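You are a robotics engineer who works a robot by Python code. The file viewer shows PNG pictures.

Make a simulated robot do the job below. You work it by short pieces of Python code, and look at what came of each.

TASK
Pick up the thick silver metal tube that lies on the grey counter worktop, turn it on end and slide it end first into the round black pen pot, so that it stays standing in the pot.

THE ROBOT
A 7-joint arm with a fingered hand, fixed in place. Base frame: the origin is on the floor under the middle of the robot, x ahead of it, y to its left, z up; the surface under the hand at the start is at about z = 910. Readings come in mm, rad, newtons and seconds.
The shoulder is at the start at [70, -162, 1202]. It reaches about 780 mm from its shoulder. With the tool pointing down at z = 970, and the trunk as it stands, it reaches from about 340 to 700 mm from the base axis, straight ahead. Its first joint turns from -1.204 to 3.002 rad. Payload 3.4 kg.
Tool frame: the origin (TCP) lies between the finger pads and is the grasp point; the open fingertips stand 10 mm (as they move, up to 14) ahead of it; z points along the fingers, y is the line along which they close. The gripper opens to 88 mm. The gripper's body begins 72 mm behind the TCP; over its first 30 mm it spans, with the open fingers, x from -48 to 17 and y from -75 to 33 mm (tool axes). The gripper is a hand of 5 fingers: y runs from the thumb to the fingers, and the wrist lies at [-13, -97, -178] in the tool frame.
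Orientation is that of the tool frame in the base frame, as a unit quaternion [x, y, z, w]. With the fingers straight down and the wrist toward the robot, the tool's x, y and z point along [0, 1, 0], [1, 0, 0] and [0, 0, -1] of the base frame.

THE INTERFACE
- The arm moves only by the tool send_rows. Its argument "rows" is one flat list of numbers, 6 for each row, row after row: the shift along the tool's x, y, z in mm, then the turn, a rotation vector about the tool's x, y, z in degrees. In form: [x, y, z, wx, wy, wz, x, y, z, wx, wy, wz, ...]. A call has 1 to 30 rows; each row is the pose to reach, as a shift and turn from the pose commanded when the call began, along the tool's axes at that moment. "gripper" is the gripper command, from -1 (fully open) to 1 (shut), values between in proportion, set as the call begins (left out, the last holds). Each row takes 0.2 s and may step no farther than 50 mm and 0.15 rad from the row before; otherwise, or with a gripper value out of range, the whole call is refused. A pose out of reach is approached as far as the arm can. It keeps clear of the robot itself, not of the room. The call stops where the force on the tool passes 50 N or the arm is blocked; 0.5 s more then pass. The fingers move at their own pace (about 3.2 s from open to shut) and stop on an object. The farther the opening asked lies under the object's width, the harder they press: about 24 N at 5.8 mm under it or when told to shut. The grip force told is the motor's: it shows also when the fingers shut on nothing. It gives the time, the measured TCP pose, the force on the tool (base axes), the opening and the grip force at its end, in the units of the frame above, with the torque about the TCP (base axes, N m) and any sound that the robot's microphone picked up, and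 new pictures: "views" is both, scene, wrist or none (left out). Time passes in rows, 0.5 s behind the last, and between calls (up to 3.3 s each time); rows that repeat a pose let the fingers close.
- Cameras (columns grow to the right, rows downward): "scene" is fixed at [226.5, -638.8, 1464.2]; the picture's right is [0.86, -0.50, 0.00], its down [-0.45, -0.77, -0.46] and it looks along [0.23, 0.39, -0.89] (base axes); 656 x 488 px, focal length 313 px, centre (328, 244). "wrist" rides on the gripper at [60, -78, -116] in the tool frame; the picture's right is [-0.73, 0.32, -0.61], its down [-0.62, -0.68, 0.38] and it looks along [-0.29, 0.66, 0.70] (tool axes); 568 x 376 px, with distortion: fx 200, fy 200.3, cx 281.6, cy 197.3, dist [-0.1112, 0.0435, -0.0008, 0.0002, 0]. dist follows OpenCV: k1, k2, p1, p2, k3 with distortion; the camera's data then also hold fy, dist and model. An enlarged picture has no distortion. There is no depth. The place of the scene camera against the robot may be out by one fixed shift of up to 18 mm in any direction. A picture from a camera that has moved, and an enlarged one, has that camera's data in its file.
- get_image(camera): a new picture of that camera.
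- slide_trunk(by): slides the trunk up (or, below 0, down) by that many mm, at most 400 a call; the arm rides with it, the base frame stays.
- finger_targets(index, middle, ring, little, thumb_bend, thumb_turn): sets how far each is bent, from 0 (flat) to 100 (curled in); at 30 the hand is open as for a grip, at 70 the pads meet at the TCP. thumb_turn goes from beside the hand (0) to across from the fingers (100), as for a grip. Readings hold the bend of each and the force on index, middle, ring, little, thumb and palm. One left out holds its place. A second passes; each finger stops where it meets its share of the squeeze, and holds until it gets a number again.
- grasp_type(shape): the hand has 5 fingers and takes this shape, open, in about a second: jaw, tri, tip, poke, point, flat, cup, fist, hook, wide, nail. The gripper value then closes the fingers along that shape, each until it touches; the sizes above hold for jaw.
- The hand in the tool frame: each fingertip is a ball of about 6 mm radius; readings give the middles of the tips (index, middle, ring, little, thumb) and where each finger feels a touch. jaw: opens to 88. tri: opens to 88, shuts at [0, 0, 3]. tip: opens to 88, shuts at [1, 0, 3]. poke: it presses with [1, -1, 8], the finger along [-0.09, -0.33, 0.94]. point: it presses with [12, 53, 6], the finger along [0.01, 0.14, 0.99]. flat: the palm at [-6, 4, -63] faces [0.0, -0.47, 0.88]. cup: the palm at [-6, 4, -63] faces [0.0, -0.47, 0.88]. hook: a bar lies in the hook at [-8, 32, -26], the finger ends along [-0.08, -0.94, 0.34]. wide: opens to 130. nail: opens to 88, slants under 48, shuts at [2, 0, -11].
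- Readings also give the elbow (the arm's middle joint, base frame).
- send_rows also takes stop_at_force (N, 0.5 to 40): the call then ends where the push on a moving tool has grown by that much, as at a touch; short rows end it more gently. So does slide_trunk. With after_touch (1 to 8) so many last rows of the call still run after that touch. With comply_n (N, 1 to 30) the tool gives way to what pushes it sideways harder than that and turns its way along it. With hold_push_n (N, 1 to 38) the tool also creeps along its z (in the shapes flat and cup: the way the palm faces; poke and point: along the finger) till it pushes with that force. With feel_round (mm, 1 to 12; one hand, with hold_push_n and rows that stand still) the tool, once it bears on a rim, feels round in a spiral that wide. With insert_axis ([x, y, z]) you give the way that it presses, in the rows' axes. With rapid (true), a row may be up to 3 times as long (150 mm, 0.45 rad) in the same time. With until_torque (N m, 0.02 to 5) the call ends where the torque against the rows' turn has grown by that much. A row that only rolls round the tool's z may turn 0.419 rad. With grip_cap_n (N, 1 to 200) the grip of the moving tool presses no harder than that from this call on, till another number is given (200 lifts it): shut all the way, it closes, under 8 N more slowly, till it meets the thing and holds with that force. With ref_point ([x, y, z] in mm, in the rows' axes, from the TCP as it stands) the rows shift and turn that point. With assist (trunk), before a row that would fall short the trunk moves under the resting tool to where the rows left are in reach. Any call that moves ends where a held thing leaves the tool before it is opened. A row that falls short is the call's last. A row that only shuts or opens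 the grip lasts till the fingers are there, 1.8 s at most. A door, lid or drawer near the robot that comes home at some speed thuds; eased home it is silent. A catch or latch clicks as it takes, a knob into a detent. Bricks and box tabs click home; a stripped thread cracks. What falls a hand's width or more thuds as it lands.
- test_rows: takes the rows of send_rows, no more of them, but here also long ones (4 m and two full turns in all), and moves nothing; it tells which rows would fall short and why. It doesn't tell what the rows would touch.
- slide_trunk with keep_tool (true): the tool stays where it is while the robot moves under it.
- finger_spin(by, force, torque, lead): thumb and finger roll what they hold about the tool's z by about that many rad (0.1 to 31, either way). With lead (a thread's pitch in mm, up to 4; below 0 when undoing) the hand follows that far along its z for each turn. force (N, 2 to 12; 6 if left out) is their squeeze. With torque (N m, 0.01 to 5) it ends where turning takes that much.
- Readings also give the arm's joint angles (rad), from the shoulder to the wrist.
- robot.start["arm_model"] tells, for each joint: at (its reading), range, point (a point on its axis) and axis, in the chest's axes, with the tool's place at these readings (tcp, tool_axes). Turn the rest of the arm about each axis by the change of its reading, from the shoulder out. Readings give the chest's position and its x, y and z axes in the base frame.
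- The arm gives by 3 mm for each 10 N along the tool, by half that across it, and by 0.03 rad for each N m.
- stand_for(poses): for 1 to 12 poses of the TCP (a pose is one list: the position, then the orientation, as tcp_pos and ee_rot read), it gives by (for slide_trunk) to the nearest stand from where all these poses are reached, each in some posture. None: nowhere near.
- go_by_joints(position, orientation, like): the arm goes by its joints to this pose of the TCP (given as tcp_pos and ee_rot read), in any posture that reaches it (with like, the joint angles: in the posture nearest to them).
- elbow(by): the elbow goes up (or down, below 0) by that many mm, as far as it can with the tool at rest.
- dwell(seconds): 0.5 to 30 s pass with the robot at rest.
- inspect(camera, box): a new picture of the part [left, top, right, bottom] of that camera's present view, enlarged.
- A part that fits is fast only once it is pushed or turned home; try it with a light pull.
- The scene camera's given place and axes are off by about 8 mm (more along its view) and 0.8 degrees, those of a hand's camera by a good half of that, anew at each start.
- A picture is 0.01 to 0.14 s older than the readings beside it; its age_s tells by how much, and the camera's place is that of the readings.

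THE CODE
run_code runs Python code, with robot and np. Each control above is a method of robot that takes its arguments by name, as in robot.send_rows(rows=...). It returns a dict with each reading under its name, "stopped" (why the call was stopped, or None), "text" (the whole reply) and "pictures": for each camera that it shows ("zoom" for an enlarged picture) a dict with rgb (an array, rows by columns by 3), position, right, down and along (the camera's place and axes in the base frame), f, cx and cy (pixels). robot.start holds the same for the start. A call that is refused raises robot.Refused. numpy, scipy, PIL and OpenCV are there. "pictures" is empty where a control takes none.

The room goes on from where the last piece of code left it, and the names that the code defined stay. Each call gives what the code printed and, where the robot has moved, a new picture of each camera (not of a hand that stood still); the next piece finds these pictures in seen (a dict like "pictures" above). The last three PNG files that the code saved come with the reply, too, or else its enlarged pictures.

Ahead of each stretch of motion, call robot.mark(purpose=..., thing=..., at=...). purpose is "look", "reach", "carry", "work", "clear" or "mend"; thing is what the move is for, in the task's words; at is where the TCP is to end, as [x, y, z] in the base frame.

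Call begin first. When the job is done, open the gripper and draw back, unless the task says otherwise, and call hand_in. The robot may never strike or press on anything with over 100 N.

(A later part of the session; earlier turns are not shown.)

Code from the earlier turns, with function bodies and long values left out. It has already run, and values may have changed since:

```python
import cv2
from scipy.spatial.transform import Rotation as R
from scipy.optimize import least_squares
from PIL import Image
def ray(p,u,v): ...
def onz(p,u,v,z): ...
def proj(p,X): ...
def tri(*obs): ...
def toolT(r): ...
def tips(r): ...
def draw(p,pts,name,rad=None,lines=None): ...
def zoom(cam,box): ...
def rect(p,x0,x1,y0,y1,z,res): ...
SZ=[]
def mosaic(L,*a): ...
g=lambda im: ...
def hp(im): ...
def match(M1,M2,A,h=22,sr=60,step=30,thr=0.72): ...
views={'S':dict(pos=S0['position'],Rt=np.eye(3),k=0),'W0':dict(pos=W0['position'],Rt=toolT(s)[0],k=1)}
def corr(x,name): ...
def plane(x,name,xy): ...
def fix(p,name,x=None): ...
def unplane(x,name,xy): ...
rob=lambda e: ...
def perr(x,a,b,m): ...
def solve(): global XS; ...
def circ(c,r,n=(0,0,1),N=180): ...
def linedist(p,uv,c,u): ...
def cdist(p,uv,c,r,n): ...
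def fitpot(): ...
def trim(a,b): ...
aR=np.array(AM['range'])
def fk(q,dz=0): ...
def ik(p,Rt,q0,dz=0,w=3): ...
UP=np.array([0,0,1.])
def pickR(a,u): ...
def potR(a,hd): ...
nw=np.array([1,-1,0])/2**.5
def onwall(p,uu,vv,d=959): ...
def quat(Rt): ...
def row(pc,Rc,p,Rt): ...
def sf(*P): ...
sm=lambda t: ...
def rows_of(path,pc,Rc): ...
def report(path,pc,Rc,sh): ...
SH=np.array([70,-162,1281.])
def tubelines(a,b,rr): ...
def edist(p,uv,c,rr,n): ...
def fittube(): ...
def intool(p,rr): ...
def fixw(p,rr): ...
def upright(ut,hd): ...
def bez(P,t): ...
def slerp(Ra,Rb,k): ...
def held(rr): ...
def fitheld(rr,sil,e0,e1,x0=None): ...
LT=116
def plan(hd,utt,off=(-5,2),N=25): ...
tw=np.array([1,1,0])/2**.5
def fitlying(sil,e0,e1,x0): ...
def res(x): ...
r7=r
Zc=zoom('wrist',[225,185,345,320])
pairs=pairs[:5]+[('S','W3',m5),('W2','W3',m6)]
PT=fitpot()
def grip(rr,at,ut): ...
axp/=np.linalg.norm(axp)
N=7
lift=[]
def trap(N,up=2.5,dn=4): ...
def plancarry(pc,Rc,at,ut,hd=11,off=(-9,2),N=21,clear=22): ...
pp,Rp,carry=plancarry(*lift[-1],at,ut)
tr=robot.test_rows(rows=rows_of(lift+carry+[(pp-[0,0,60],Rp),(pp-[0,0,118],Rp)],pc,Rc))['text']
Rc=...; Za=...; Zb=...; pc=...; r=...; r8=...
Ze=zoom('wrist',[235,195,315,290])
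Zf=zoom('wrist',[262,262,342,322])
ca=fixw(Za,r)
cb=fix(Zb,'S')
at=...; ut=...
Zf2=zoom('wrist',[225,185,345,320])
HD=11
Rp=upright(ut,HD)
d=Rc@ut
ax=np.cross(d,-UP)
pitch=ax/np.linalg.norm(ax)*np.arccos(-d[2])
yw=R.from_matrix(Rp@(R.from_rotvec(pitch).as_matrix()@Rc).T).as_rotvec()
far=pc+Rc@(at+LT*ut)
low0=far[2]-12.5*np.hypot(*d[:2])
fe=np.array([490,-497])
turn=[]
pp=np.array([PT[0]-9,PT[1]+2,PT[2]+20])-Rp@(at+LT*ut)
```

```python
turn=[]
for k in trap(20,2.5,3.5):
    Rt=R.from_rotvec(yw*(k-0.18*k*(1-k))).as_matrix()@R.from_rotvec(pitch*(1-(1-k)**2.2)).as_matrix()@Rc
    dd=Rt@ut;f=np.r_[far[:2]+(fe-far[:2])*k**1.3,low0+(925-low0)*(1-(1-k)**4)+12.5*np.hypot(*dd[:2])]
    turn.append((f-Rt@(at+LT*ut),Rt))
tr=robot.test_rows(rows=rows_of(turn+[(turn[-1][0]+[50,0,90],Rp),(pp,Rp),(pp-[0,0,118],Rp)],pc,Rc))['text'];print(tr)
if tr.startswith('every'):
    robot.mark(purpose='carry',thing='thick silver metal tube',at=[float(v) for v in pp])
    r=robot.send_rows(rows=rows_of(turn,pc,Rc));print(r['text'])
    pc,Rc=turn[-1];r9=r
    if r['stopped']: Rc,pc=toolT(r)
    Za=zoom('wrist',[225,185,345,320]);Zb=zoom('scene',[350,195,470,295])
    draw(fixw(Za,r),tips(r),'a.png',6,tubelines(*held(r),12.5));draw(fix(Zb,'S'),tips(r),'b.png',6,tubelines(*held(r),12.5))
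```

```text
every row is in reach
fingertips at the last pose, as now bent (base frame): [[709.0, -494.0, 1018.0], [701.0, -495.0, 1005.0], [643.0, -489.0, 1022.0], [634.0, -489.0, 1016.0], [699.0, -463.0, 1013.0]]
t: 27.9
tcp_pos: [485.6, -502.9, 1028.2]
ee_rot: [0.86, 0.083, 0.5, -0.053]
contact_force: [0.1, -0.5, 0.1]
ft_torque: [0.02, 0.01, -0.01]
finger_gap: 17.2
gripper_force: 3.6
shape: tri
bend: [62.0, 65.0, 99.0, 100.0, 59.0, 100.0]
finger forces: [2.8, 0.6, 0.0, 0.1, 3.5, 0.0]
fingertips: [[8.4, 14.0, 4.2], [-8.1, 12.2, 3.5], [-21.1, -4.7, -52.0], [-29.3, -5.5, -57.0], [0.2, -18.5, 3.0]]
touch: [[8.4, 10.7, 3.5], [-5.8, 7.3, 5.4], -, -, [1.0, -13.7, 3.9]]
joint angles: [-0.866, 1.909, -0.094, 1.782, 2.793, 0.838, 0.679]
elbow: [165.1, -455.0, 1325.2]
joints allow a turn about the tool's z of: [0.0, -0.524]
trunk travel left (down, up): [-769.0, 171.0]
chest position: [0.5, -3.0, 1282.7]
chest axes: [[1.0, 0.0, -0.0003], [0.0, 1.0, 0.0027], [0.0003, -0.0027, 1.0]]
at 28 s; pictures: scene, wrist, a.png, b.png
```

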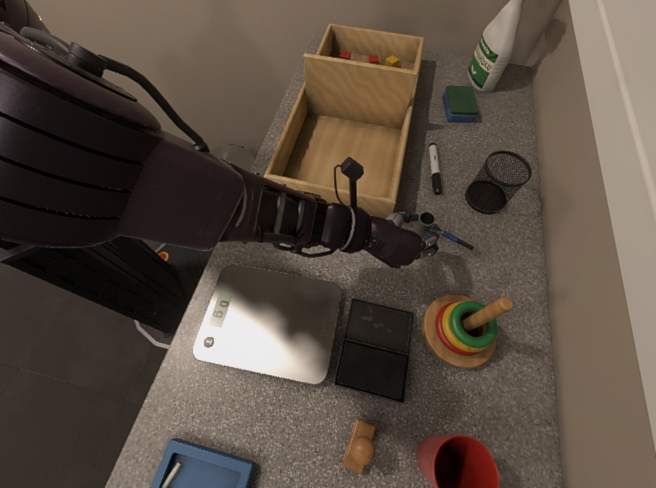

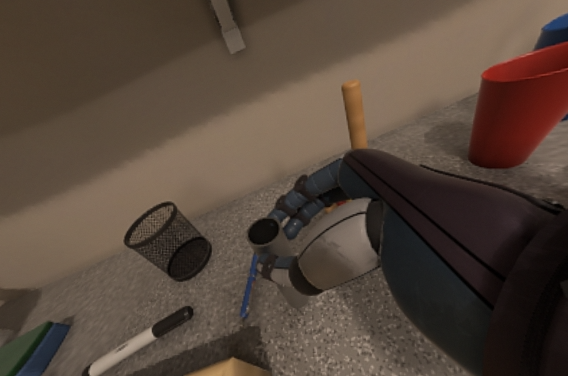

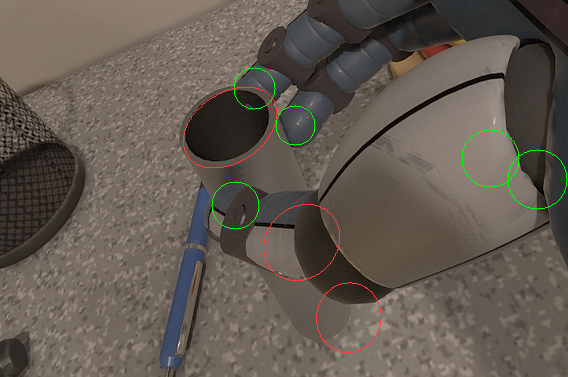

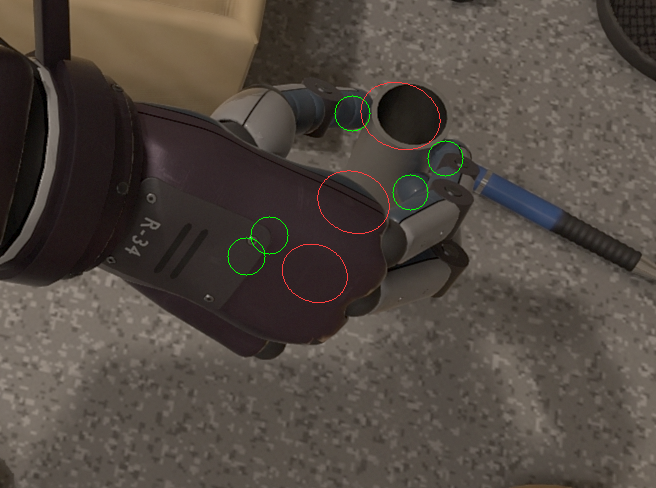

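```python
Ze=zoom('wrist',[235,195,315,290]);Zp=zoom('wrist',[105,190,235,290]);Zq=zoom('scene',[395,195,465,250])
ca=fixw(Za,r);cb=fix(Zb,'S')
print(intool(Za,r)['position'],intool(Za,r)['along'],intool(Zf2,r8)['position'],intool(Zf2,r8)['along'],intool(Zc,r7)['position'],intool(Zc,r7)['along'])
at,ut=fitheld(r,[(ca,(268,104)),(ca,(303,190)),(ca,(182,154)),(ca,(203,190)),(ca,(294,324)),(ca,(270,286))],
 [(ca,(246,86)),(ca,(270,110)),(ca,(179,143)),(ca,(205,166)),(ca,(205,100)),(ca,(246,150))],[(ca,(350,312)),(ca,(322,341))],x0=[13,-3,-2,-0.85,0,116])
grip(r,at,ut);print(held(r))
potl=[circ([*PT[:2],PT[2]],PT[3]),circ([*PT[:2],XS[12]],PT[4])]
draw(fixw(Ze,r),None,'a.png');draw(fixw(Zp,r),None,'b.png',lines=potl);draw(fix(Zq,'S'),None,'c.png')
```

```text
[  59.463  -78.202 -114.9  ] [-0.292  0.656  0.696] [  58.099  -78.389 -116.16 ] [-0.291  0.657  0.695] [  58.913  -77.853 -115.056] [-0.292  0.657  0.695]
[ 12.492  -2.255   3.012  -0.832   0.001 115.552] [ 0.238 -0.399  0.178  0.703 -0.323 -0.462  0.604  0.31  -0.271  0.274
 -0.708 -0.63  -0.408  0.295  0.026]
tilt 33.7 yaw 0.1 axial [ 4.084 17.424 10.202] tube beyond tip [ 1.28  11.013  6.826] dist [16.3   18.155 17.633]
(array([ 493.793, -499.042, 1037.591]), array([ 501.72 , -496.642,  921.887]))
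at 28 s; pictures: a.png, b.png, c.png
```

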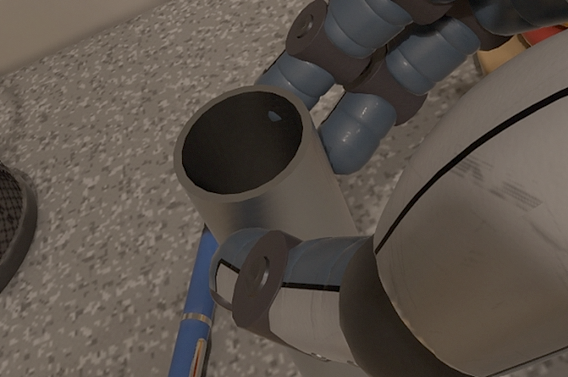

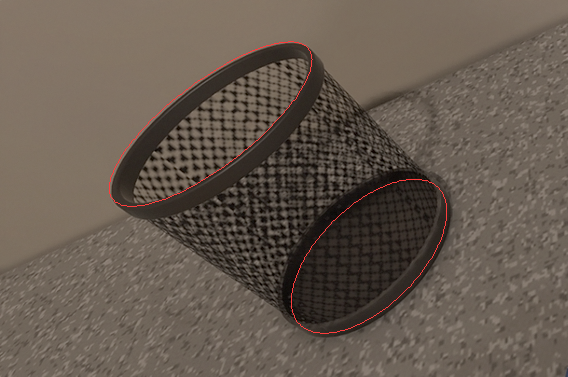

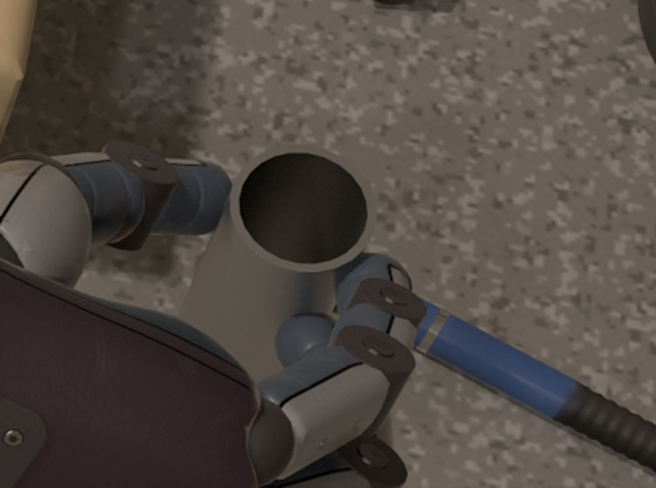

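```python
cq=fix(Zq,'S')
at,ut=fitheld(r,[(ca,(268,104)),(ca,(303,190)),(ca,(182,154)),(ca,(203,190)),(ca,(294,324)),(ca,(270,286))],
 [(ca,(246,86)),(ca,(270,110)),(ca,(179,143)),(ca,(205,166)),(ca,(205,100)),(ca,(246,150)),(cq,(230,200)),(cq,(377,215)),(cq,(296,145)),(cq,(312,272))],[(ca,(350,312)),(ca,(322,341))],x0=[13,-3,-2,-0.85,0,116])
grip(r,at,ut);print(held(r))
Rp=upright(ut,HD);f0=pc+Rc@(at+LT*ut)
tg=PT[:2]+[-5,5]
ctrl=[f0,f0+[15,2,95],np.r_[tg+[-130,-14],1050],np.r_[tg+[5,0.5],1062],np.r_[tg,1045],np.r_[tg,1012]]
C=np.array([bez(ctrl,t) for t in np.linspace(0,1,400)]+[np.r_[tg,z] for z in np.linspace(1011.5,930,160)])
sl=np.r_[0,np.cumsum(np.linalg.norm(np.diff(C,axis=0),axis=1))];s1=sl[399]
vel=np.minimum.reduce([np.sqrt(2*300*(sl+0.3)),np.interp(sl,[0,s1-110,s1-25,sl[-1]],[160,160,75,70]),np.sqrt(2*150*(sl[-1]-sl+0.3))])
tm=np.r_[0,np.cumsum(np.diff(sl)/vel[1:])];N=int(np.ceil(tm[-1]/0.2));print(N)
arc=[]
for i in range(1,N+1):
    si=np.interp(tm[-1]*i/N,tm,sl);f=np.array([np.interp(si,sl,C[:,j]) for j in range(3)]);Rt=slerp(Rc,Rp,sm(si/(0.7*s1)))
    arc.append((f-Rt@(at+LT*ut),Rt));print(f.round(1),'from pot axis',np.hypot(*(f[:2]-PT[:2])).round(1),'over rim',(f[2]-PT[2]).round(1),(arc[-1][0]+Rt@[60,-78,-116]).round())
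print(robot.test_rows(rows=rows_of(arc+[(arc[-1][0]-[0,0,20],Rp)],pc,Rc))['text'])
```

```text
[ 13.027  -2.625   2.436  -0.832   0.003 115.573] [ 0.321 -0.371 -0.003  0.546 -0.317 -0.511  0.428  0.455 -0.541  0.341
 -1.007 -0.398 -0.076  0.501  0.63  -0.289 -0.437  0.327  0.036]
tilt 33.7 yaw 0.2 axial [ 4.879 18.219 10.94 ] tube beyond tip [ 1.097 10.825  6.64 ] dist [16.647 18.312 17.238]
(array([ 493.49 , -498.731, 1038.343]), array([ 501.416, -496.544,  922.635]))
19
[ 504.5 -496.2  933.2] from pot axis 208.5 over rim -75.0 [ 404. -440. 1149.]
[ 510.6 -495.5  954.5] from pot axis 202.4 over rim -53.7 [ 411. -439. 1170.]
[ 524.8 -493.8  981.9] from pot axis 188.1 over rim -26.3 [ 428. -436. 1199.]
[ 546.  -491.3 1005. ] from pot axis 166.7 over rim -3.2 [ 452. -433. 1223.]
[ 572.2 -488.3 1022.4] from pot axis 140.4 over rim 14.2 [ 482. -429. 1242.]
[ 601.1 -485.1 1034.7] from pot axis 111.3 over rim 26.5 [ 514. -426. 1255.]
[ 631.  -481.8 1042.6] from pot axis 81.3 over rim 34.4 [ 545. -422. 1263.]
[ 657.3 -478.9 1045.9] from pot axis 54.9 over rim 37.7 [ 572. -419. 1267.]
[ 679.  -476.5 1045.4] from pot axis 33.2 over rim 37.2 [ 594. -417. 1266.]
[ 696.1 -474.6 1040.6] from pot axis 16.5 over rim 32.4 [ 611. -415. 1262.]
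[ 705.7 -473.6 1029.4] from pot axis 8.1 over rim 21.2 [ 620. -414. 1250.]
[ 707.2 -473.4 1014.9] from pot axis 7.1 over rim 6.7 [ 622. -414. 1236.]
[ 707.2 -473.4 1000.3] from pot axis 7.1 over rim -7.9 [ 622. -414. 1221.]
[ 707.2 -473.4  985.9] from pot axis 7.1 over rim -22.3 [ 622. -414. 1207.]
[ 707.2 -473.4  971.7] from pot axis 7.1 over rim -36.5 [ 622. -414. 1193.]
[ 707.2 -473.4  957.5] from pot axis 7.1 over rim -50.7 [ 622. -414. 1179.]
[ 707.2 -473.4  943.7] from pot axis 7.1 over rim -64.5 [ 622. -414. 1165.]
[ 707.2 -473.4  933.9] from pot axis 7.1 over rim -74.3 [ 622. -414. 1155.]
[ 707.2 -473.4  930. ] from pot axis 7.1 over rim -78.2 [ 622. -414. 1151.]
would fall short: row 5, 6, 7, 8, 9, 10, 11, 12, 13, 14, 15, 16, 17, 18, 19, 20 (row 5: joint 2, 5 at its end (1 is at the shoulder); short by 12.0 mm and 0.017 rad; another posture of the arm reaches the last pose; with assist the robot looks for a place from which the rows are in reach)
fingertips at the last pose, as now bent (base frame): [[709.0, -490.0, 1021.0], [699.0, -490.0, 1008.0], [644.0, -483.0, 1028.0], [635.0, -484.0, 1024.0], [697.0, -459.0, 1015.0]]
at 28 s; pictures: scene, wrist
```

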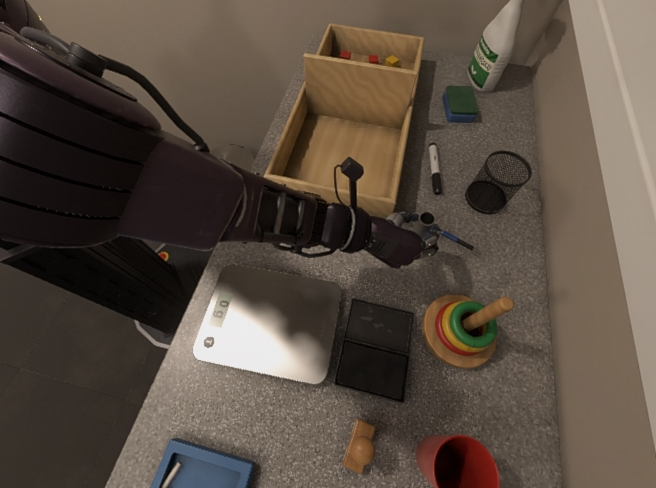

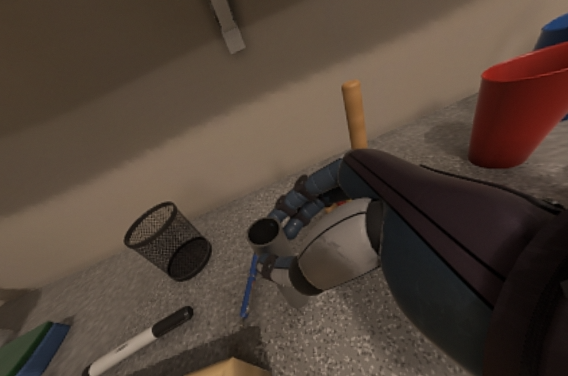

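```python
qn=np.array(r['joint angles']);DZ=81
print(fk(qn,DZ)[0],r['tcp_pos'])
def mkarc(hmid,hend,peak=0.45):
    out=[]
    for i in range(1,N+1):
        si=np.interp(tm[-1]*i/N,tm,sl);f=np.array([np.interp(si,sl,C[:,j]) for j in range(3)]);Rt=slerp(Rc,Rp,sm(si/(0.7*s1)))
        k=si/s1;h=(hmid-HD)*sm(k/peak)+(hend-hmid)*sm((k-peak)/(1-peak))
        Rt=R.from_rotvec(UP*np.radians(h)).as_matrix()@Rt
        out.append((f-Rt@(at+LT*ut),Rt))
    return out
# heading-free least-motion solution
q=qn.copy()
for p,Rt in arc:
    f=p+Rt@(at+LT*ut)
    def ff(x):
        a,B,_=fk(x,DZ);return np.r_[a+B@(at+LT*ut)-f,300*(B@ut-Rt@ut),3*(x-q)]
    q=least_squares(ff,np.clip(q,aR[:,0]+.07,aR[:,1]-.07),bounds=(aR[:,0]+.06,aR[:,1]-.06)).x
    a,B,P=fk(q,DZ);print(q.round(2),'hd',np.degrees(R.from_matrix(B@Rt.T).as_rotvec()[2]).round()+HD,P[3].round())
for hend in(11,18,25):
    for hmid in(11,18,25,32,40,48):
        if hmid<hend: continue
        a_=mkarc(hmid,hend);print(hmid,hend,robot.test_rows(rows=rows_of(a_+[(a_[-1][0]-[0,0,20],a_[-1][1])],pc,Rc))['text'].split('\n')[0][:190])
```

```text
[ 484.99  -500.643 1028.856] [485.6, -502.9, 1028.2]
[-0.81  1.92 -0.13  1.79  2.8   0.82  0.68] hd 11.0 [ 164. -453. 1333.]
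[-0.7   1.97 -0.23  1.8   2.8   0.77  0.7 ] hd 13.0 [ 165. -449. 1352.]
[-0.62  2.04 -0.27  1.78  2.8   0.67  0.72] hd 16.0 [ 169. -442. 1374.]
[-0.62  2.1  -0.24  1.71  2.8   0.56  0.75] hd 19.0 [ 180. -432. 1389.]
[-0.67  2.17 -0.18  1.62  2.8   0.46  0.8 ] hd 21.0 [ 198. -421. 1397.]
[-0.76  2.23 -0.1   1.5   2.8   0.36  0.85] hd 22.0 [ 220. -407. 1399.]
[-0.86  2.3  -0.04  1.37  2.8   0.29  0.92] hd 23.0 [ 244. -393. 1395.]
[-0.95  2.36  0.02  1.24  2.8   0.23  0.98] hd 23.0 [ 265. -380. 1387.]
[-1.03  2.4   0.06  1.13  2.8   0.18  1.04] hd 22.0 [ 282. -369. 1376.]
[-1.09  2.51 -0.03  1.06  2.8   0.19  1.21] hd 20.0 [ 303. -346. 1371.]
[-1.09  2.51 -0.03  1.09  2.8   0.22  1.2 ] hd 20.0 [ 303. -346. 1371.]
[-1.09  2.51 -0.04  1.13  2.8   0.26  1.21] hd 20.0 [ 303. -347. 1371.]
[-1.09  2.51 -0.06  1.17  2.8   0.31  1.21] hd 21.0 [ 303. -347. 1371.]
[-1.09  2.49 -0.05  1.2   2.8   0.34  1.19] hd 21.0 [ 301. -350. 1370.]
[-1.09  2.48 -0.05  1.23  2.8   0.37  1.17] hd 21.0 [ 299. -353. 1369.]
[-1.09  2.47 -0.04  1.26  2.8   0.39  1.15] hd 22.0 [ 296. -356. 1368.]
[-1.09  2.45 -0.04  1.28  2.8   0.41  1.13] hd 22.0 [ 294. -359. 1367.]
[-1.09  2.44 -0.03  1.3   2.8   0.43  1.12] hd 22.0 [ 293. -361. 1366.]
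[-1.09  2.44 -0.03  1.31  2.8   0.43  1.11] hd 22.0 [ 292. -362. 1366.]
11 11 would fall short: row 5, 6, 7, 8, 9, 10, 11, 12, 13, 14, 15, 16, 17, 18, 19, 20 (row 5: joint 2, 5 at its end (1 is at the shoulder); short by 12.0 mm and 0.017 rad; another posture of the a
18 11 would fall short: row 8, 9, 10, 11, 12, 13, 14, 15, 16, 17, 18, 19, 20 (row 8: joint 2, 5 at its end (1 is at the shoulder); short by 18.0 mm and 0.035 rad; another posture of the arm reache
25 11 would fall short: row 9, 10, 11, 12, 13, 14, 15, 16, 17, 18, 19, 20 (row 9: joint 2, 5 at its end (1 is at the shoulder); short by 16.0 mm and 0.035 rad; another posture of the arm reaches t
32 11 would fall short: row 9, 10, 11, 12, 13, 14, 15, 16, 17, 18, 19, 20 (row 9: joint 2, 5 at its end (1 is at the shoulder); short by 4.0 mm and 0.017 rad; another posture of the arm reaches th
40 11 would fall short: row 10, 11, 12, 13, 14, 15, 16, 17, 18, 19, 20 (row 10: joint 2, 5 at its end (1 is at the shoulder); short by 13.0 mm and 0.052 rad; another posture of the arm reaches the
48 11 would fall short: row 10, 11, 12, 13, 14, 15, 16, 17, 18, 19, 20 (row 10: joint 2, 5 at its end (1 is at the shoulder); short by 8.0 mm and 0.035 rad; another posture of the arm reaches the 
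18 18 would fall short: row 12, 13, 14, 15, 16, 17, 18, 19, 20 (row 12: joint 1, 2, 5 at its end (1 is at the shoulder); short by 15.0 mm and 0.0 rad; another posture of the arm reaches the last p
25 18 would fall short: row 12, 13, 14, 15, 16, 17, 18, 19, 20 (row 12: joint 1, 2, 5 at its end (1 is at the shoulder); short by 15.0 mm and 0.0 rad; another posture of the arm reaches the last p
32 18 would fall short: row 12, 13, 14, 15, 16, 17, 18, 19, 20 (row 12: joint 1, 2, 5 at its end (1 is at the shoulder); short by 15.0 mm and 0.0 rad; another posture of the arm reaches the last p
40 18 would fall short: row 12, 13, 14, 15, 16, 17, 18, 19, 20 (row 12: joint 1, 2, 5 at its end (1 is at the shoulder); short by 14.0 mm and 0.035 rad; another posture of the arm reaches the last
48 18 would fall short: row 12, 13, 14, 15, 16, 17, 18, 19, 20 (row 12: joint 1, 2, 5 at its end (1 is at the shoulder); short by 15.0 mm and 0.017 rad; another posture of the arm reaches the last
25 25 would fall short: row 11, 12, 13, 14, 15, 16, 17, 18, 19, 20 (row 11: joint 1 at its end (1 is at the shoulder); short by 11.0 mm and 0.0 rad; another posture of the arm reaches the last pos
32 25 would fall short: row 11, 12, 13, 14, 15, 16, 17, 18, 19, 20 (row 11: joint 1 at its end (1 is at the shoulder); short by 12.0 mm and 0.0 rad; another posture of the arm reaches the last pos
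40 25 would fall short: row 11, 12, 13, 14, 15, 16, 17, 18, 19, 20 (row 11: joint 1 at its end (1 is at the shoulder); short by 12.0 mm and 0.017 rad; another posture of the arm reaches the last p
48 25 would fall short: row 11, 12, 13, 14, 15, 16, 17, 18, 19, 20 (row 11: joint 1 at its end (1 is at the shoulder); short by 11.0 mm and 0.017 rad; another posture of the arm reaches the last p
at 28 s; pictures: scene, wrist
```

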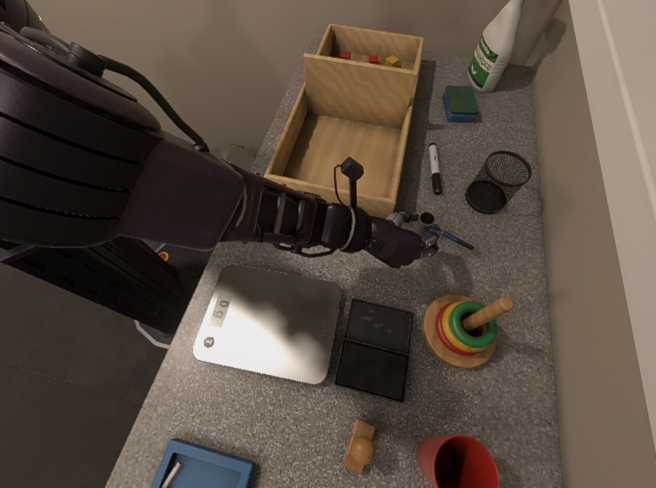

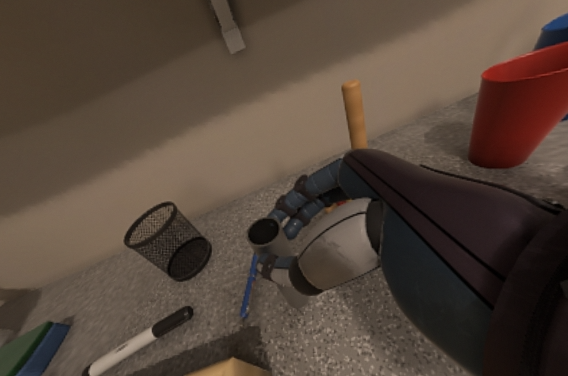

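```python
def swivel(q):
    P=fk(q,DZ)[2];a=P[5]-P[1];a/=np.linalg.norm(a);e=P[3]-P[1];e-=a*(e@a);d=-UP+a*a[2];d/=np.linalg.norm(d);return np.degrees(np.arctan2(e@np.cross(d,a),e@d))
def iks(p,Rt,q0,sw):
    def f(q):
        a,B,_=fk(q,DZ);return np.r_[a-p,300*R.from_matrix(B@Rt.T).as_rotvec(),3*(swivel(q)-sw),0.05*(q-q0)]
    return least_squares(f,q0).x
print(swivel(qn))
for nm,(p,Rt) in[('now',(pc,Rc)),('row3',arc[2]),('row5',arc[4]),('top',arc[9]),('end',arc[-1])]:
    q=qn.copy();print(nm)
    for sw in(150,130,115,100,85,70,55,40,25,10):
        q=iks(p,Rt,q,sw);print('  ',sw,q.round(2),fk(q,DZ)[2][3].round())
```

```text
143.38323041283508
now
   150 [-0.91  1.99 -0.14  1.77  2.78  0.87  0.8 ] [ 184. -446. 1336.]
   130 [-0.89  1.74  0.09  1.77  2.84  0.78  0.43] [ 131. -466. 1295.]
   115 [ 0.36  1.54 -0.98  1.77  2.92  0.72  0.12] [  97. -470. 1256.]
   100 [-0.4   1.36 -0.04  1.77  3.03  0.68 -0.21] [  71. -464. 1211.]
   85 [-0.37  1.17  0.12  1.77  3.15  0.67 -0.56] [  54. -448. 1164.]
   70 [-0.3   0.99  0.24  1.77  3.27  0.69 -0.9 ] [  48. -424. 1118.]
   55 [-0.21  0.81  0.36  1.77  3.38  0.73 -1.23] [  53. -393. 1076.]
   40 [-0.11  0.64  0.47  1.77  3.45  0.79 -1.54] [  69. -357. 1041.]
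   25 [ 0.    0.48  0.6   1.77  3.5   0.86 -1.82] [  94. -319. 1016.]
   10 [ 0.13  0.33  0.73  1.77  3.51  0.94 -2.08] [ 127. -281. 1002.]
row3
   150 [-0.68  2.12 -0.26  1.82  2.93  0.77  0.75] [ 188. -430. 1385.]
   130 [-0.56  1.87 -0.14  1.82  3.06  0.72  0.32] [ 140. -459. 1341.]
   115 [-0.48  1.68 -0.03  1.82  3.17  0.72 -0.02] [ 110. -469. 1298.]
   100 [-0.35  1.49  0.02  1.82  3.28  0.74 -0.35] [  88. -470. 1249.]
   85 [-0.27  1.3   0.12  1.82  3.37  0.78 -0.66] [  76. -461. 1198.]
   70 [-0.18  1.11  0.22  1.82  3.43  0.83 -0.96] [  74. -442. 1148.]
   55 [-0.09  0.93  0.32  1.82  3.47  0.9  -1.24] [  82. -415. 1103.]
   40 [ 0.02  0.75  0.42  1.82  3.48  0.98 -1.49] [ 100. -381. 1065.]
   25 [ 0.13  0.58  0.53  1.82  3.47  1.05 -1.74] [ 126. -344. 1037.]
   10 [ 0.25  0.42  0.65  1.82  3.44  1.12 -1.98] [ 159. -305. 1022.]
row5
   150 [-0.7   2.24 -0.15  1.7   3.17  0.62  0.62] [ 213. -407. 1408.]
   130 [-0.69  2.    0.09  1.7   3.34  0.65  0.15] [ 175. -442. 1365.]
   115 [-0.82  1.82  0.4   1.7   3.44  0.7  -0.18] [ 152. -459. 1323.]
   100 [-1.57  1.7   1.33  1.7   3.51  0.77 -0.48] [ 136. -465. 1276.]
   85 [-2.64  1.77  2.58  1.7   3.54  0.85 -0.75] [ 129. -462. 1226.]
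   70 [-2.86  1.94  2.98  1.7   3.54  0.93 -1.  ] [ 129. -448. 1178.]
   55 [-2.88  2.13  3.19  1.7   3.52  1.01 -1.23] [ 139. -426. 1133.]
   40 [-2.85  2.3   3.35  1.7   3.47  1.08 -1.46] [ 156. -395. 1097.]
   25 [-2.78  2.48  3.49  1.7   3.42  1.15 -1.68] [ 180. -360. 1070.]
   10 [-2.69  2.64  3.63  1.7   3.35  1.2  -1.91] [ 209. -322. 1055.]
top
   150 [-1.11  2.42  0.24  1.11  3.76  0.36  0.12] [ 294. -360. 1364.]
   130 [-1.2   2.27  0.62  1.11  3.83  0.48 -0.27] [ 276. -388. 1336.]
   115 [-1.35  2.18  0.96  1.11  3.81  0.57 -0.5 ] [ 265. -402. 1309.]
   100 [-1.56  2.13  1.37  1.11  3.77  0.66 -0.7 ] [ 258. -409. 1278.]
   85 [-1.8   2.13  1.8   1.11  3.7   0.75 -0.89] [ 255. -409. 1246.]
   70 [-2.01  2.19  2.2   1.11  3.61  0.82 -1.08] [ 256. -401. 1214.]
   55 [-2.15  2.28  2.54  1.11  3.51  0.88 -1.26] [ 261. -387. 1185.]
   40 [-2.23  2.39  2.83  1.11  3.41  0.93 -1.44] [ 269. -367. 1161.]
   25 [-2.26  2.52  3.08  1.11  3.3   0.96 -1.62] [ 282. -342. 1144.]
   10 [-2.26  2.64  3.31  1.11  3.19  0.97 -1.8 ] [ 296. -314. 1134.]
end
   150 [-1.52  2.46  0.47  0.83  3.5   0.34  0.36] [ 318. -348. 1269.]
   130 [-1.63  2.36  0.86  0.83  3.55  0.4  -0.03] [ 302. -365. 1250.]
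   115 [-1.75  2.31  1.2   0.83  3.54  0.44 -0.29] [ 291. -374. 1232.]
   100 [-1.89  2.29  1.55  0.83  3.52  0.49 -0.52] [ 283. -377. 1211.]
   85 [-2.04  2.3   1.9   0.83  3.47  0.53 -0.74] [ 276. -374. 1189.]
   70 [-2.16  2.35  2.23  0.83  3.42  0.56 -0.95] [ 273. -367. 1168.]
   55 [-2.25  2.42  2.54  0.83  3.35  0.59 -1.15] [ 273. -355. 1148.]
   40 [-2.31  2.5   2.82  0.83  3.28  0.61 -1.35] [ 276. -339. 1132.]
   25 [-2.33  2.6   3.07  0.83  3.2   0.62 -1.55] [ 282. -320. 1121.]
   10 [-2.32  2.69  3.31  0.83  3.13  0.62 -1.75] [ 291. -300. 1114.]
at 28 s; pictures: none, as the robot has not moved
```

```python
def mk2(hend,zt,N=12):
    out=[]
    for i in range(1,N+1):
        k=sm(i/N);f=bez([f0,f0+[25,3,80],np.r_[tg+[-95,-10],zt],np.r_[tg,zt]],k)
        Rt=R.from_rotvec(UP*np.radians((hend-HD)*min(1,1-(1-min(k/0.6,1))**2))).as_matrix()@slerp(Rc,Rp,k)
        out.append((f-Rt@(at+LT*ut),Rt))
    return out
for zt in(1038,1046,1055):
  for hend in(17,19,21,23,25,28):
    a_=mk2(hend,zt);print(zt,hend,robot.test_rows(rows=rows_of(a_,pc,Rc))['text'].split('\n')[0][:130])
def margin(p,Rt,dz):
    best=None;q=np.array([-1.09,2.45,-0.03,1.06,2.8,0.19,1.21])
    global DZ;old=DZ;DZ=dz
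    for sw in np.arange(140,175,1.):
        q=iks(p,Rt,q,sw);m=np.minimum(q-aR[:,0],aR[:,1]-q).min()
        if best is None or m>best[0]:best=(round(m,3),sw,q.round(2))
    DZ=old;return best
for zt in(1038,1046,1055):
  for hend in(19,22,25): print(zt,hend,margin(*mk2(hend,zt)[-1],81))
```

```text
1038 17 every row is in reach
1038 19 every row is in reach
1038 21 every row is in reach
1038 23 every row is in reach
1038 25 would fall short: row 12 (row 12: joint 1 at its end (1 is at the shoulder); short by 5.0 mm and 0.0 rad; another posture of the a
1038 28 would fall short: row 11, 12 (row 11: joint 1 at its end (1 is at the shoulder); short by 14.0 mm and 0.0 rad; another posture of 
1046 17 every row is in reach
1046 19 every row is in reach
1046 21 every row is in reach
1046 23 every row is in reach
1046 25 every row is in reach
1046 28 would fall short: row 12 (row 12: joint 1 at its end (1 is at the shoulder); short by 5.0 mm and 0.0 rad; another posture of the a
1055 17 would fall short: row 12 (row 12: joint 2, 5 at its end (1 is at the shoulder); short by 6.0 mm and 0.017 rad; another posture of 
1055 19 every row is in reach
1055 21 every row is in reach
1055 23 every row is in reach
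1055 25 every row is in reach
1055 28 every row is in reach
1038 19 (np.float64(-0.003), np.float64(168.0), array([-1.15,  2.54, -0.02,  0.97,  2.78,  0.15,  1.29]))
1038 22 (np.float64(-0.017), np.float64(165.0), array([-1.17,  2.5 ,  0.03,  0.93,  2.38,  0.13,  1.61]))
1038 25 (np.float64(-0.037), np.float64(169.0), array([-1.19,  2.52, -0.03,  0.89,  1.89,  0.19,  2.13]))
1046 19 (np.float64(0.019), np.float64(167.0), array([-1.13,  2.54, -0.02,  0.98,  2.82,  0.13,  1.24]))
1046 22 (np.float64(0.005), np.float64(166.0), array([-1.15,  2.51, -0.  ,  0.94,  2.31,  0.13,  1.7 ]))
1046 25 (np.float64(-0.015), np.float64(168.0), array([-1.17,  2.51, -0.03,  0.9 ,  1.84,  0.17,  2.17]))
1055 19 (np.float64(0.025), np.float64(167.0), array([-1.11,  2.54, -0.03,  0.98,  2.81,  0.12,  1.25]))
1055 22 (np.float64(0.028), np.float64(166.0), array([-1.12,  2.52, -0.01,  0.95,  2.25,  0.12,  1.76]))
1055 25 (np.float64(-5.155), np.float64(158.0), array([-1.15,  2.45,  0.12,  0.9 ,  8.02,  0.09, -4.16]))
at 28 s; pictures: scene, wrist
```

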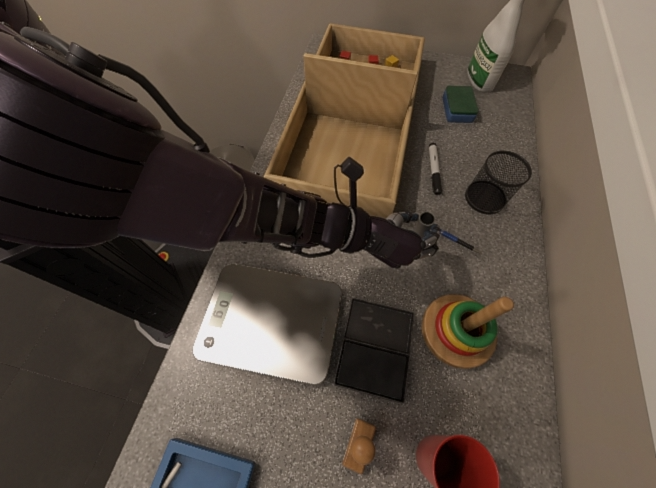

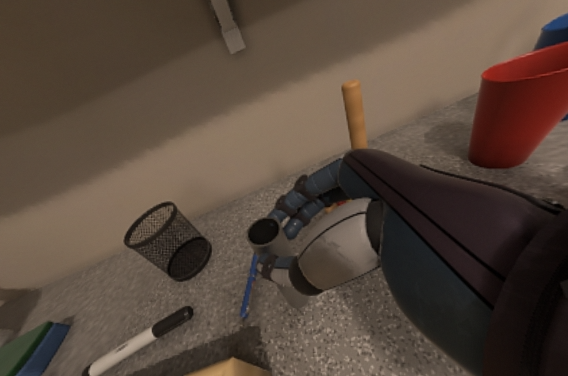

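```python
tg=PT[:2]+[-5.5,4.3]
arc=mk2(20,1043,13)
for p,Rt in arc:
    f=p+Rt@(at+LT*ut);print(f.round(),np.hypot(*(f[:2]-PT[:2])).round())
tr=robot.test_rows(rows=rows_of(arc,pc,Rc))['text'];print(tr)
if tr.startswith('every'):
    robot.mark(purpose='carry',thing='thick silver metal tube',at=[float(v) for v in arc[-1][0]])
    r=robot.send_rows(rows=rows_of(arc,pc,Rc));print(r['text'])
    pc,Rc=arc[-1];r10=r
    if r['stopped']: Rc,pc=toolT(r)
    print(pc,held(r))
    Za=zoom('wrist',[215,200,385,355]);Zb=zoom('scene',[450,75,610,220]);Ze=zoom('wrist',[235,195,315,290])
    draw(fixw(Za,r),None,'a.png',6,tubelines(*held(r),12.5)+potl);draw(fix(Zb,'S'),None,'b.png',6,tubelines(*held(r),12.5)+potl);draw(fixw(Ze,r),None,'c.png')
```

```text
[ 504. -496.  927.] 209.0
[ 508. -496.  938.] 205.0
[ 516. -495.  953.] 197.0
[ 528. -494.  971.] 185.0
[ 545. -492.  989.] 168.0
[ 566. -489. 1006.] 146.0
[ 591. -487. 1019.] 121.0
[ 618. -484. 1030.] 94.0
[ 645. -481. 1037.] 68.0
[ 669. -478. 1041.] 43.0
[ 689. -476. 1043.] 24.0
[ 702. -475. 1043.] 11.0
[ 707. -474. 1043.] 7.0
every row is in reach
fingertips at the last pose, as now bent (base frame): [[711.0, -490.0, 1154.0], [701.0, -492.0, 1141.0], [646.0, -494.0, 1161.0], [637.0, -496.0, 1156.0], [695.0, -461.0, 1148.0]]
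t: 31.0
tcp_pos: [699.6, -479.9, 1147.8]
ee_rot: [0.869, 0.15, 0.463, -0.083]
contact_force: [0.7, -0.2, -0.3]
ft_torque: [-0.02, 0.02, 0.01]
finger_gap: 16.4
gripper_force: 3.5
shape: tri
bend: [62.0, 65.0, 100.0, 100.0, 60.0, 100.0]
finger forces: [3.7, 0.7, 0.1, 0.0, 4.3, 0.1]
fingertips: [[6.9, 14.7, 4.0], [-8.1, 12.2, 3.5], [-20.6, -4.3, -52.1], [-30.1, -4.9, -57.5], [0.6, -18.7, 2.4]]
touch: [[7.1, 10.5, 3.8], [-6.2, 7.4, 4.4], -, -, [0.6, -15.4, 3.7]]
joint angles: [-1.138, 2.52, 0.009, 0.974, 2.775, 0.131, 1.243]
elbow: [309.0, -340.6, 1365.3]
joints allow a turn about the tool's z of: [0.175, -0.175]
trunk travel left (down, up): [-769.0, 171.0]
chest position: [1.2, -3.3, 1281.5]
chest axes: [[1.0, 0.0, -0.001], [0.0, 1.0, 0.0024], [0.001, -0.0024, 1.0]]
[ 698.896 -479.727 1149.5  ] (array([ 707.464, -474.341, 1157.275]), array([ 707.013, -474.218, 1041.276]))
at 31 s; pictures: scene, wrist, a.png, b.png, c.png
```

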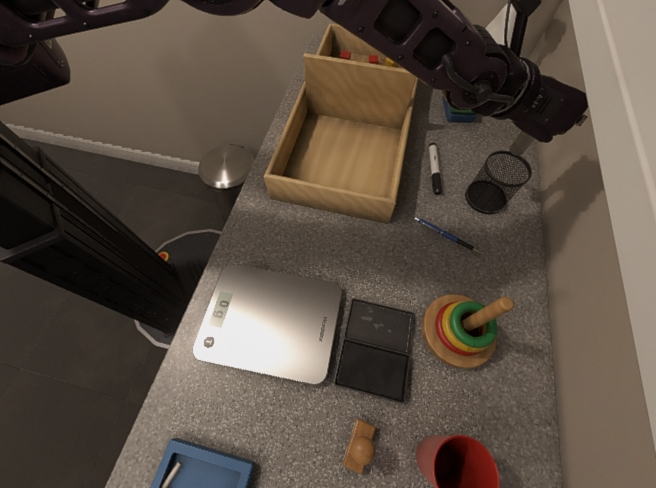

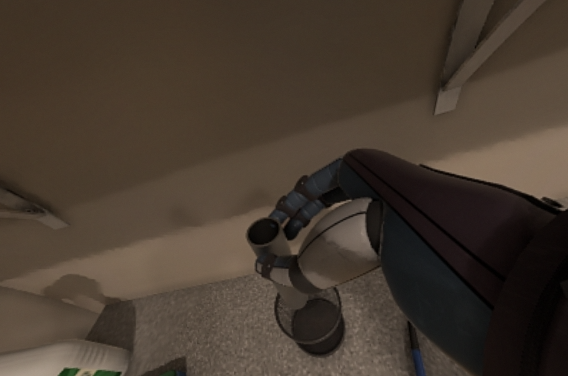

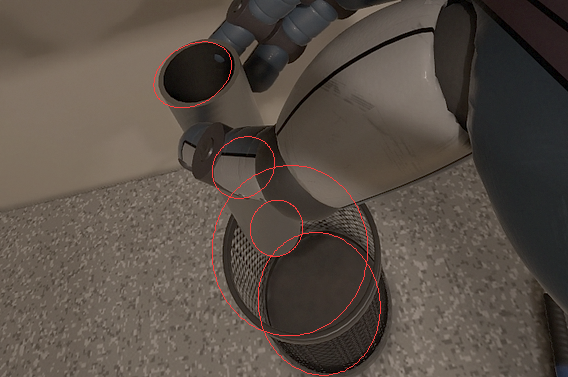

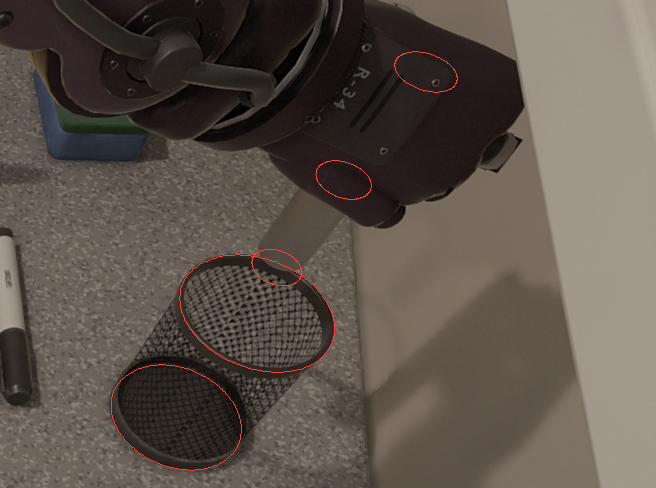

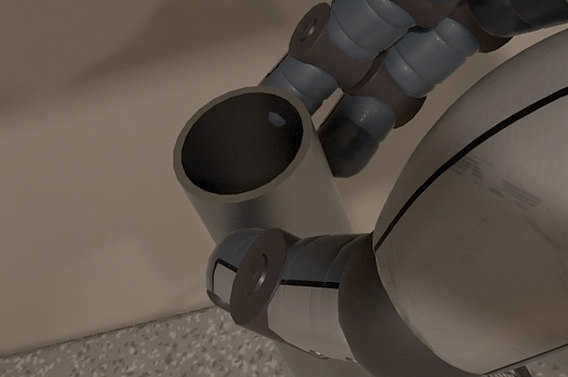

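```python
Zp=zoom('wrist',[260,275,365,360]);Zq=zoom('scene',[485,120,560,185])
WZ5=[]
for x in range(110,440,80):
    for y in(290,):
        WZ5.append(zoom('wrist',[x,y,x+130,y+86]))
A5=(560,900,-660,-260,910,0.5)
m7=match(mosaic(SZ,*A5),mosaic(WZ5,*A5),A5,step=20,thr=0.65);print(len(m7))
views['W5']=dict(pos=WZ5[0]['position'],Rt=toolT(r10)[0],k=1);pairs=pairs[:7]+[('S','W5',m7)]
solve();PT=fitpot();potl=[circ([*PT[:2],PT[2]],PT[3]),circ([*PT[:2],XS[12]],PT[4])]
draw(fix(Zp,'W5'),None,'a.png',lines=potl);draw(fix(Zq,'S'),None,'b.png')
```

```text
119
scene [ -0.537   3.857 -13.095  -0.306  -0.267  -0.887] 
wrist [-2.277  7.746  5.044  0.426  0.229  0.072] z 911.5527175282341 
sd [1.207 1.042 1.494 0.025 0.02  0.165 0.695 0.897 0.953 0.122 0.123 0.176
 1.085] 
poses [[-0.101 -0.001 -1.315  0.193  0.027  0.034]
 [ 0.474  0.722  1.013 -0.028  0.071  0.091]
 [-0.719 -1.329 -0.363  0.1    0.159  0.073]
 [-0.403  0.829  0.157 -0.064 -0.236  0.06 ]
 [ 1.004 -0.584  0.288  0.385  0.079  0.123]]
S W0 159 [0.052 0.051]
S W1 82 [0.029 0.03 ]
W0 W1 120 [0.046 0.065]
S W2 117 [0.036 0.054]
W1 W2 100 [0.037 0.044]
S W3 60 [0.078 0.148]
W2 W3 85 [0.103 0.105]
S W5 119 [0.056 0.045]
pot [ 707.294 -478.622 1008.229   40.616   39.605] [ 0.257 -0.541  0.019 -0.296 -1.581  0.065  1.012  1.128  0.725 -0.788
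  0.538 -0.034 -0.54   0.157  1.052 -0.104 -0.412 -0.658]
at 31 s; pictures: a.png, b.png
```

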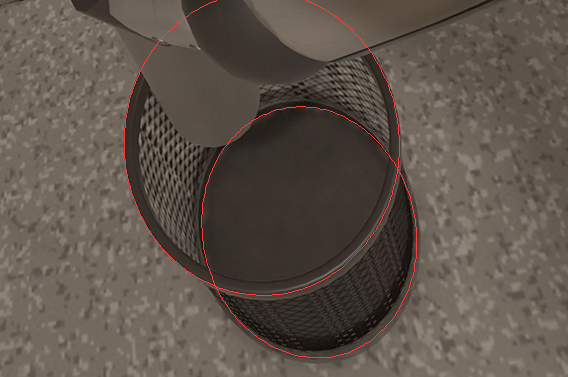

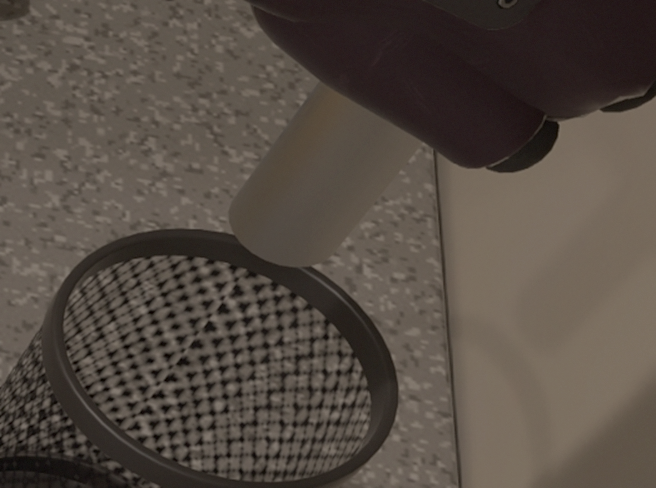

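```python
cp=fix(Zp,'W5');cq=fix(Zq,'S');ce=fix(Ze,'W5')
at5,ut5=fitheld(r10,[(cq,(320,87)),(cq,(235,198)),(cq,(422,147)),(cq,(334,250)),(cp,(113,20)),(cp,(175,124)),(ce,(306,112)),(ce,(350,232)),(ce,(179,184)),(ce,(213,238))],
 [(ce,(262,85)),(ce,(309,125)),(ce,(173,165)),(ce,(218,202)),(ce,(205,106)),(ce,(278,180))],
 [(cq,(229,216)),(cq,(290,267)),(cq,(250,252)),(cq,(318,263)),(cp,(215,148)),(cp,(260,98)),(cp,(245,134)),(cp,(190,140))],x0=np.r_[at,ut[:2],116])
Rt,p=toolT(r10);top=p+Rt@at5;bt=top+116*Rt@ut5
print('top',top,'bottom',bt,'off',top[:2]-PT[:2],bt[:2]-PT[:2],'over counter',bt[2]-XS[12],'rim',PT[2]-XS[12],'lean',np.degrees(np.arccos(-(Rt@ut5)[2])))
grip(r10,at5,ut5)
drop=bt[2]-XS[12]-2.5
F=r10['fingertips']
for n,X,rad in[('index',F[0],6),('middle',F[1],6.5),('thumb',F[4],7),('thumb IP',[0,-28,-20],9),('mid DIP',[-8,26,-8],8),('mid PIP',[-6,40,-28],9),('ring PIP',[-24,16,-30],8),('ring DIP',[-22,-3,-36],8),('little PIP',[-39,13,-38],8),('little DIP',[-36,-3,-41],8)]:
    Y=p+Rt@np.array(X)-UP*drop;rr=np.hypot(*(Y[:2]-PT[:2]));h=Y[2]-PT[2]
    print(n,'radial',rr.round(1),'over rim',h.round(1),'clear',(np.hypot(max(0,abs(rr-38.8)-1.8),max(h,0))-rad).round(1))
```

```text
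[ 14.305  -3.447  -1.708  -0.815  -0.014 114.38 ] [-0.196  0.051 -0.458 -0.856 -0.582 -0.628 -0.216 -0.573 -0.039 -0.286
 -0.058 -0.207 -0.364  0.087 -0.521 -0.309  0.237 -0.046  0.361 -0.531
 -0.291 -0.362 -0.298 -0.698 -0.56 ]
top [ 704.623 -474.507 1160.65 ] bottom [ 706.771 -471.388 1044.712] off [-2.671  4.114] [-0.523  7.233] over counter 133.1593820420917 rim 96.67643955216863 lean 1.8709044800623482
tilt 35.4 yaw -0.8 axial [ 9.093 21.069 13.761] tube beyond tip [-0.368  8.722  4.583] dist [18.277 18.167 15.748]
index radial 13.3 over rim 12.3 clear 20.7
middle radial 14.2 over rim 0.2 clear 16.3
thumb radial 20.8 over rim 8.2 clear 11.1
thumb IP radial 38.1 over rim 20.2 clear 11.2
mid DIP radial 30.9 over rim 6.6 clear 0.9
mid PIP radial 51.7 over rim 19.3 clear 13.3
ring PIP radial 48.2 over rim 5.6 clear 1.5
ring DIP radial 50.0 over rim 10.7 clear 6.3
little PIP radial 62.0 over rim -2.4 clear 13.4
little DIP radial 61.9 over rim 1.9 clear 13.4
at 31 s; pictures: none, as the robot has not moved
```

```python
robot.mark(purpose='carry',thing='thick silver metal tube',at=[699.5,-479.7,1016.5])
r=robot.slide_trunk(by=-122);print(r['text']);r11=r
at,ut=at5,ut5
Za=zoom('wrist',[200,170,385,345]);Zq=zoom('scene',[450,130,565,220]);Zp=zoom('wrist',[255,275,345,345])
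draw(fixw(Za,r),None,'a.png');draw(fix(Zq,'S'),None,'b.png',6,tubelines(*held(r),12.5));draw(fixw(Zp,r),None,'c.png')
```

```text
t: 33.0
tcp_pos: [698.7, -480.0, 1027.8]
ee_rot: [0.869, 0.15, 0.463, -0.082]
contact_force: [0.2, 0.4, 0.0]
ft_torque: [0.01, 0.01, 0.0]
finger_gap: 13.6
gripper_force: 3.7
shape: tri
bend: [62.0, 65.0, 100.0, 100.0, 61.0, 100.0]
finger forces: [3.3, 1.0, 0.1, 0.0, 4.4, 0.1]
fingertips: [[7.8, 12.9, 4.3], [-8.1, 12.2, 3.5], [-20.6, -4.3, -52.1], [-30.1, -4.9, -57.5], [-1.5, -18.5, 3.0]]
touch: [[7.6, 8.4, 4.7], [-6.0, 8.1, 5.6], -, -, [-0.3, -13.8, 4.6]]
joint angles: [-1.136, 2.52, 0.003, 0.981, 2.777, 0.136, 1.244]
elbow: [308.9, -339.0, 1242.4]
trunk travel left (down, up): [-647.0, 293.0]
chest position: [0.8, -2.1, 1162.0]
chest axes: [[1.0, 0.0, -0.001], [0.0, 1.0, 0.0022], [0.001, -0.0022, 1.0]]
at 33 s; pictures: scene, wrist, a.png, b.png, c.png
```

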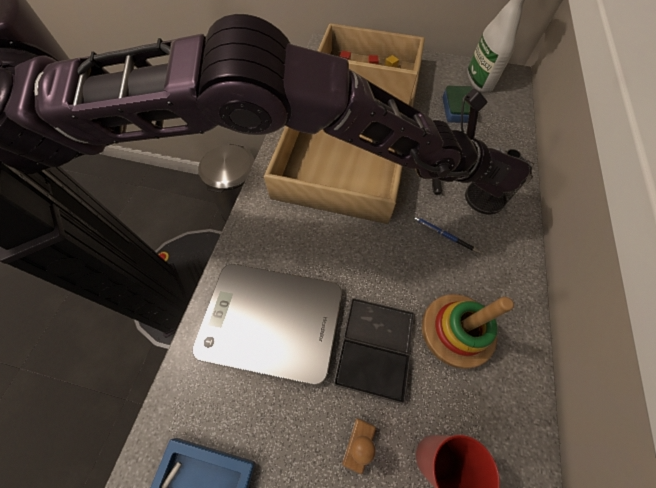

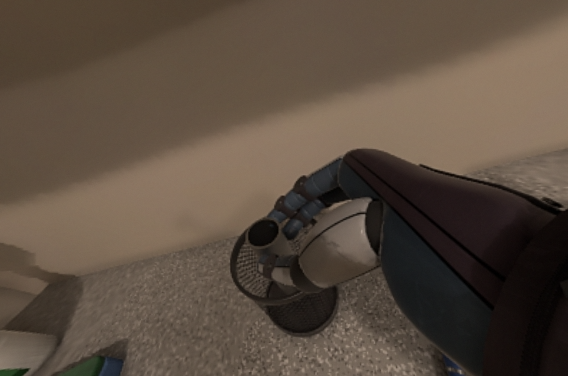

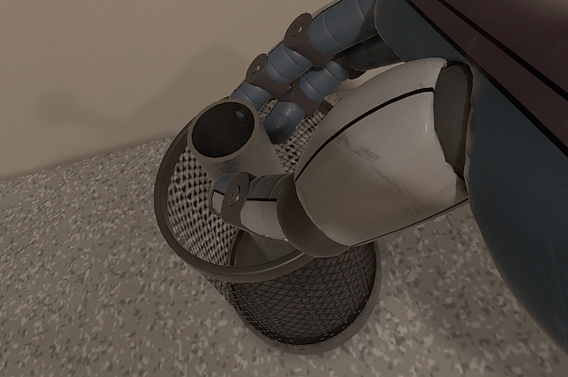

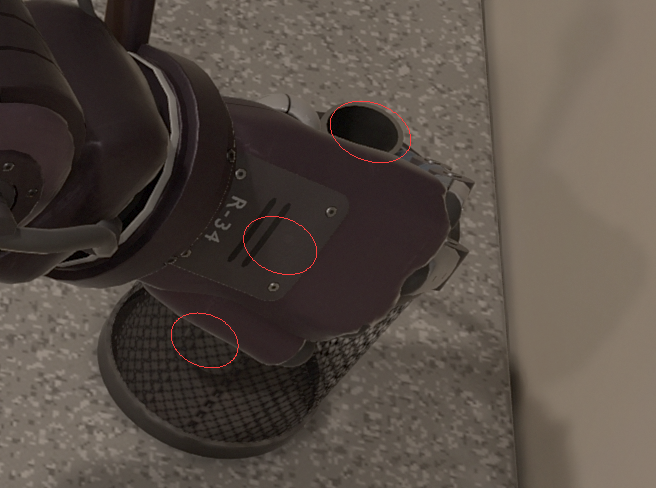

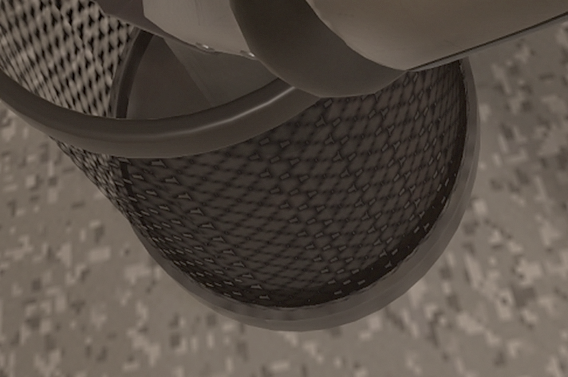

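```python
Ze0=zoom('wrist',[235,195,315,290])
r=robot.slide_trunk(by=-11.5,stop_at_force=2);print(r['text']);r12=r
Za=zoom('wrist',[200,170,385,345]);Zq=zoom('scene',[450,130,565,220]);Ze=zoom('wrist',[235,195,315,290])
draw(fixw(Za,r),None,'a.png');draw(fix(Zq,'S'),None,'b.png',6,tubelines(*held(r),12.5)+potl);Image.fromarray(g(np.hstack([Ze0['rgb'],Ze['rgb']]))).save('c.png')
```

```text
t: 34.5
tcp_pos: [698.6, -480.2, 1017.0]
ee_rot: [0.869, 0.15, 0.463, -0.083]
contact_force: [-0.7, -0.2, -0.7]
ft_torque: [0.01, 0.03, -0.01]
finger_gap: 15.0
gripper_force: 3.3
shape: tri
bend: [61.0, 65.0, 100.0, 100.0, 60.0, 100.0]
finger forces: [3.7, 0.7, 0.1, 0.0, 4.2, 0.0]
fingertips: [[7.6, 14.3, 4.2], [-8.1, 12.2, 3.5], [-20.6, -4.3, -52.1], [-30.1, -4.9, -57.5], [1.3, -18.8, 3.3]]
touch: [[7.6, 9.8, 3.9], [-6.1, 6.8, 5.4], -, -, [2.8, -14.1, 3.7]]
joint angles: [-1.133, 2.517, 0.01, 0.976, 2.784, 0.126, 1.23]
elbow: [310.9, -336.7, 1230.6]
trunk travel left (down, up): [-637.0, 303.0]
chest position: [1.3, -1.8, 1149.2]
chest axes: [[1.0, 0.0, -0.0011], [0.0, 1.0, 0.0023], [0.0011, -0.0023, 1.0]]
stopped: the force on the tool changed by as much as was asked; the commanded pose is now the measured one
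at 35 s; pictures: scene, wrist, a.png, b.png, c.png
```

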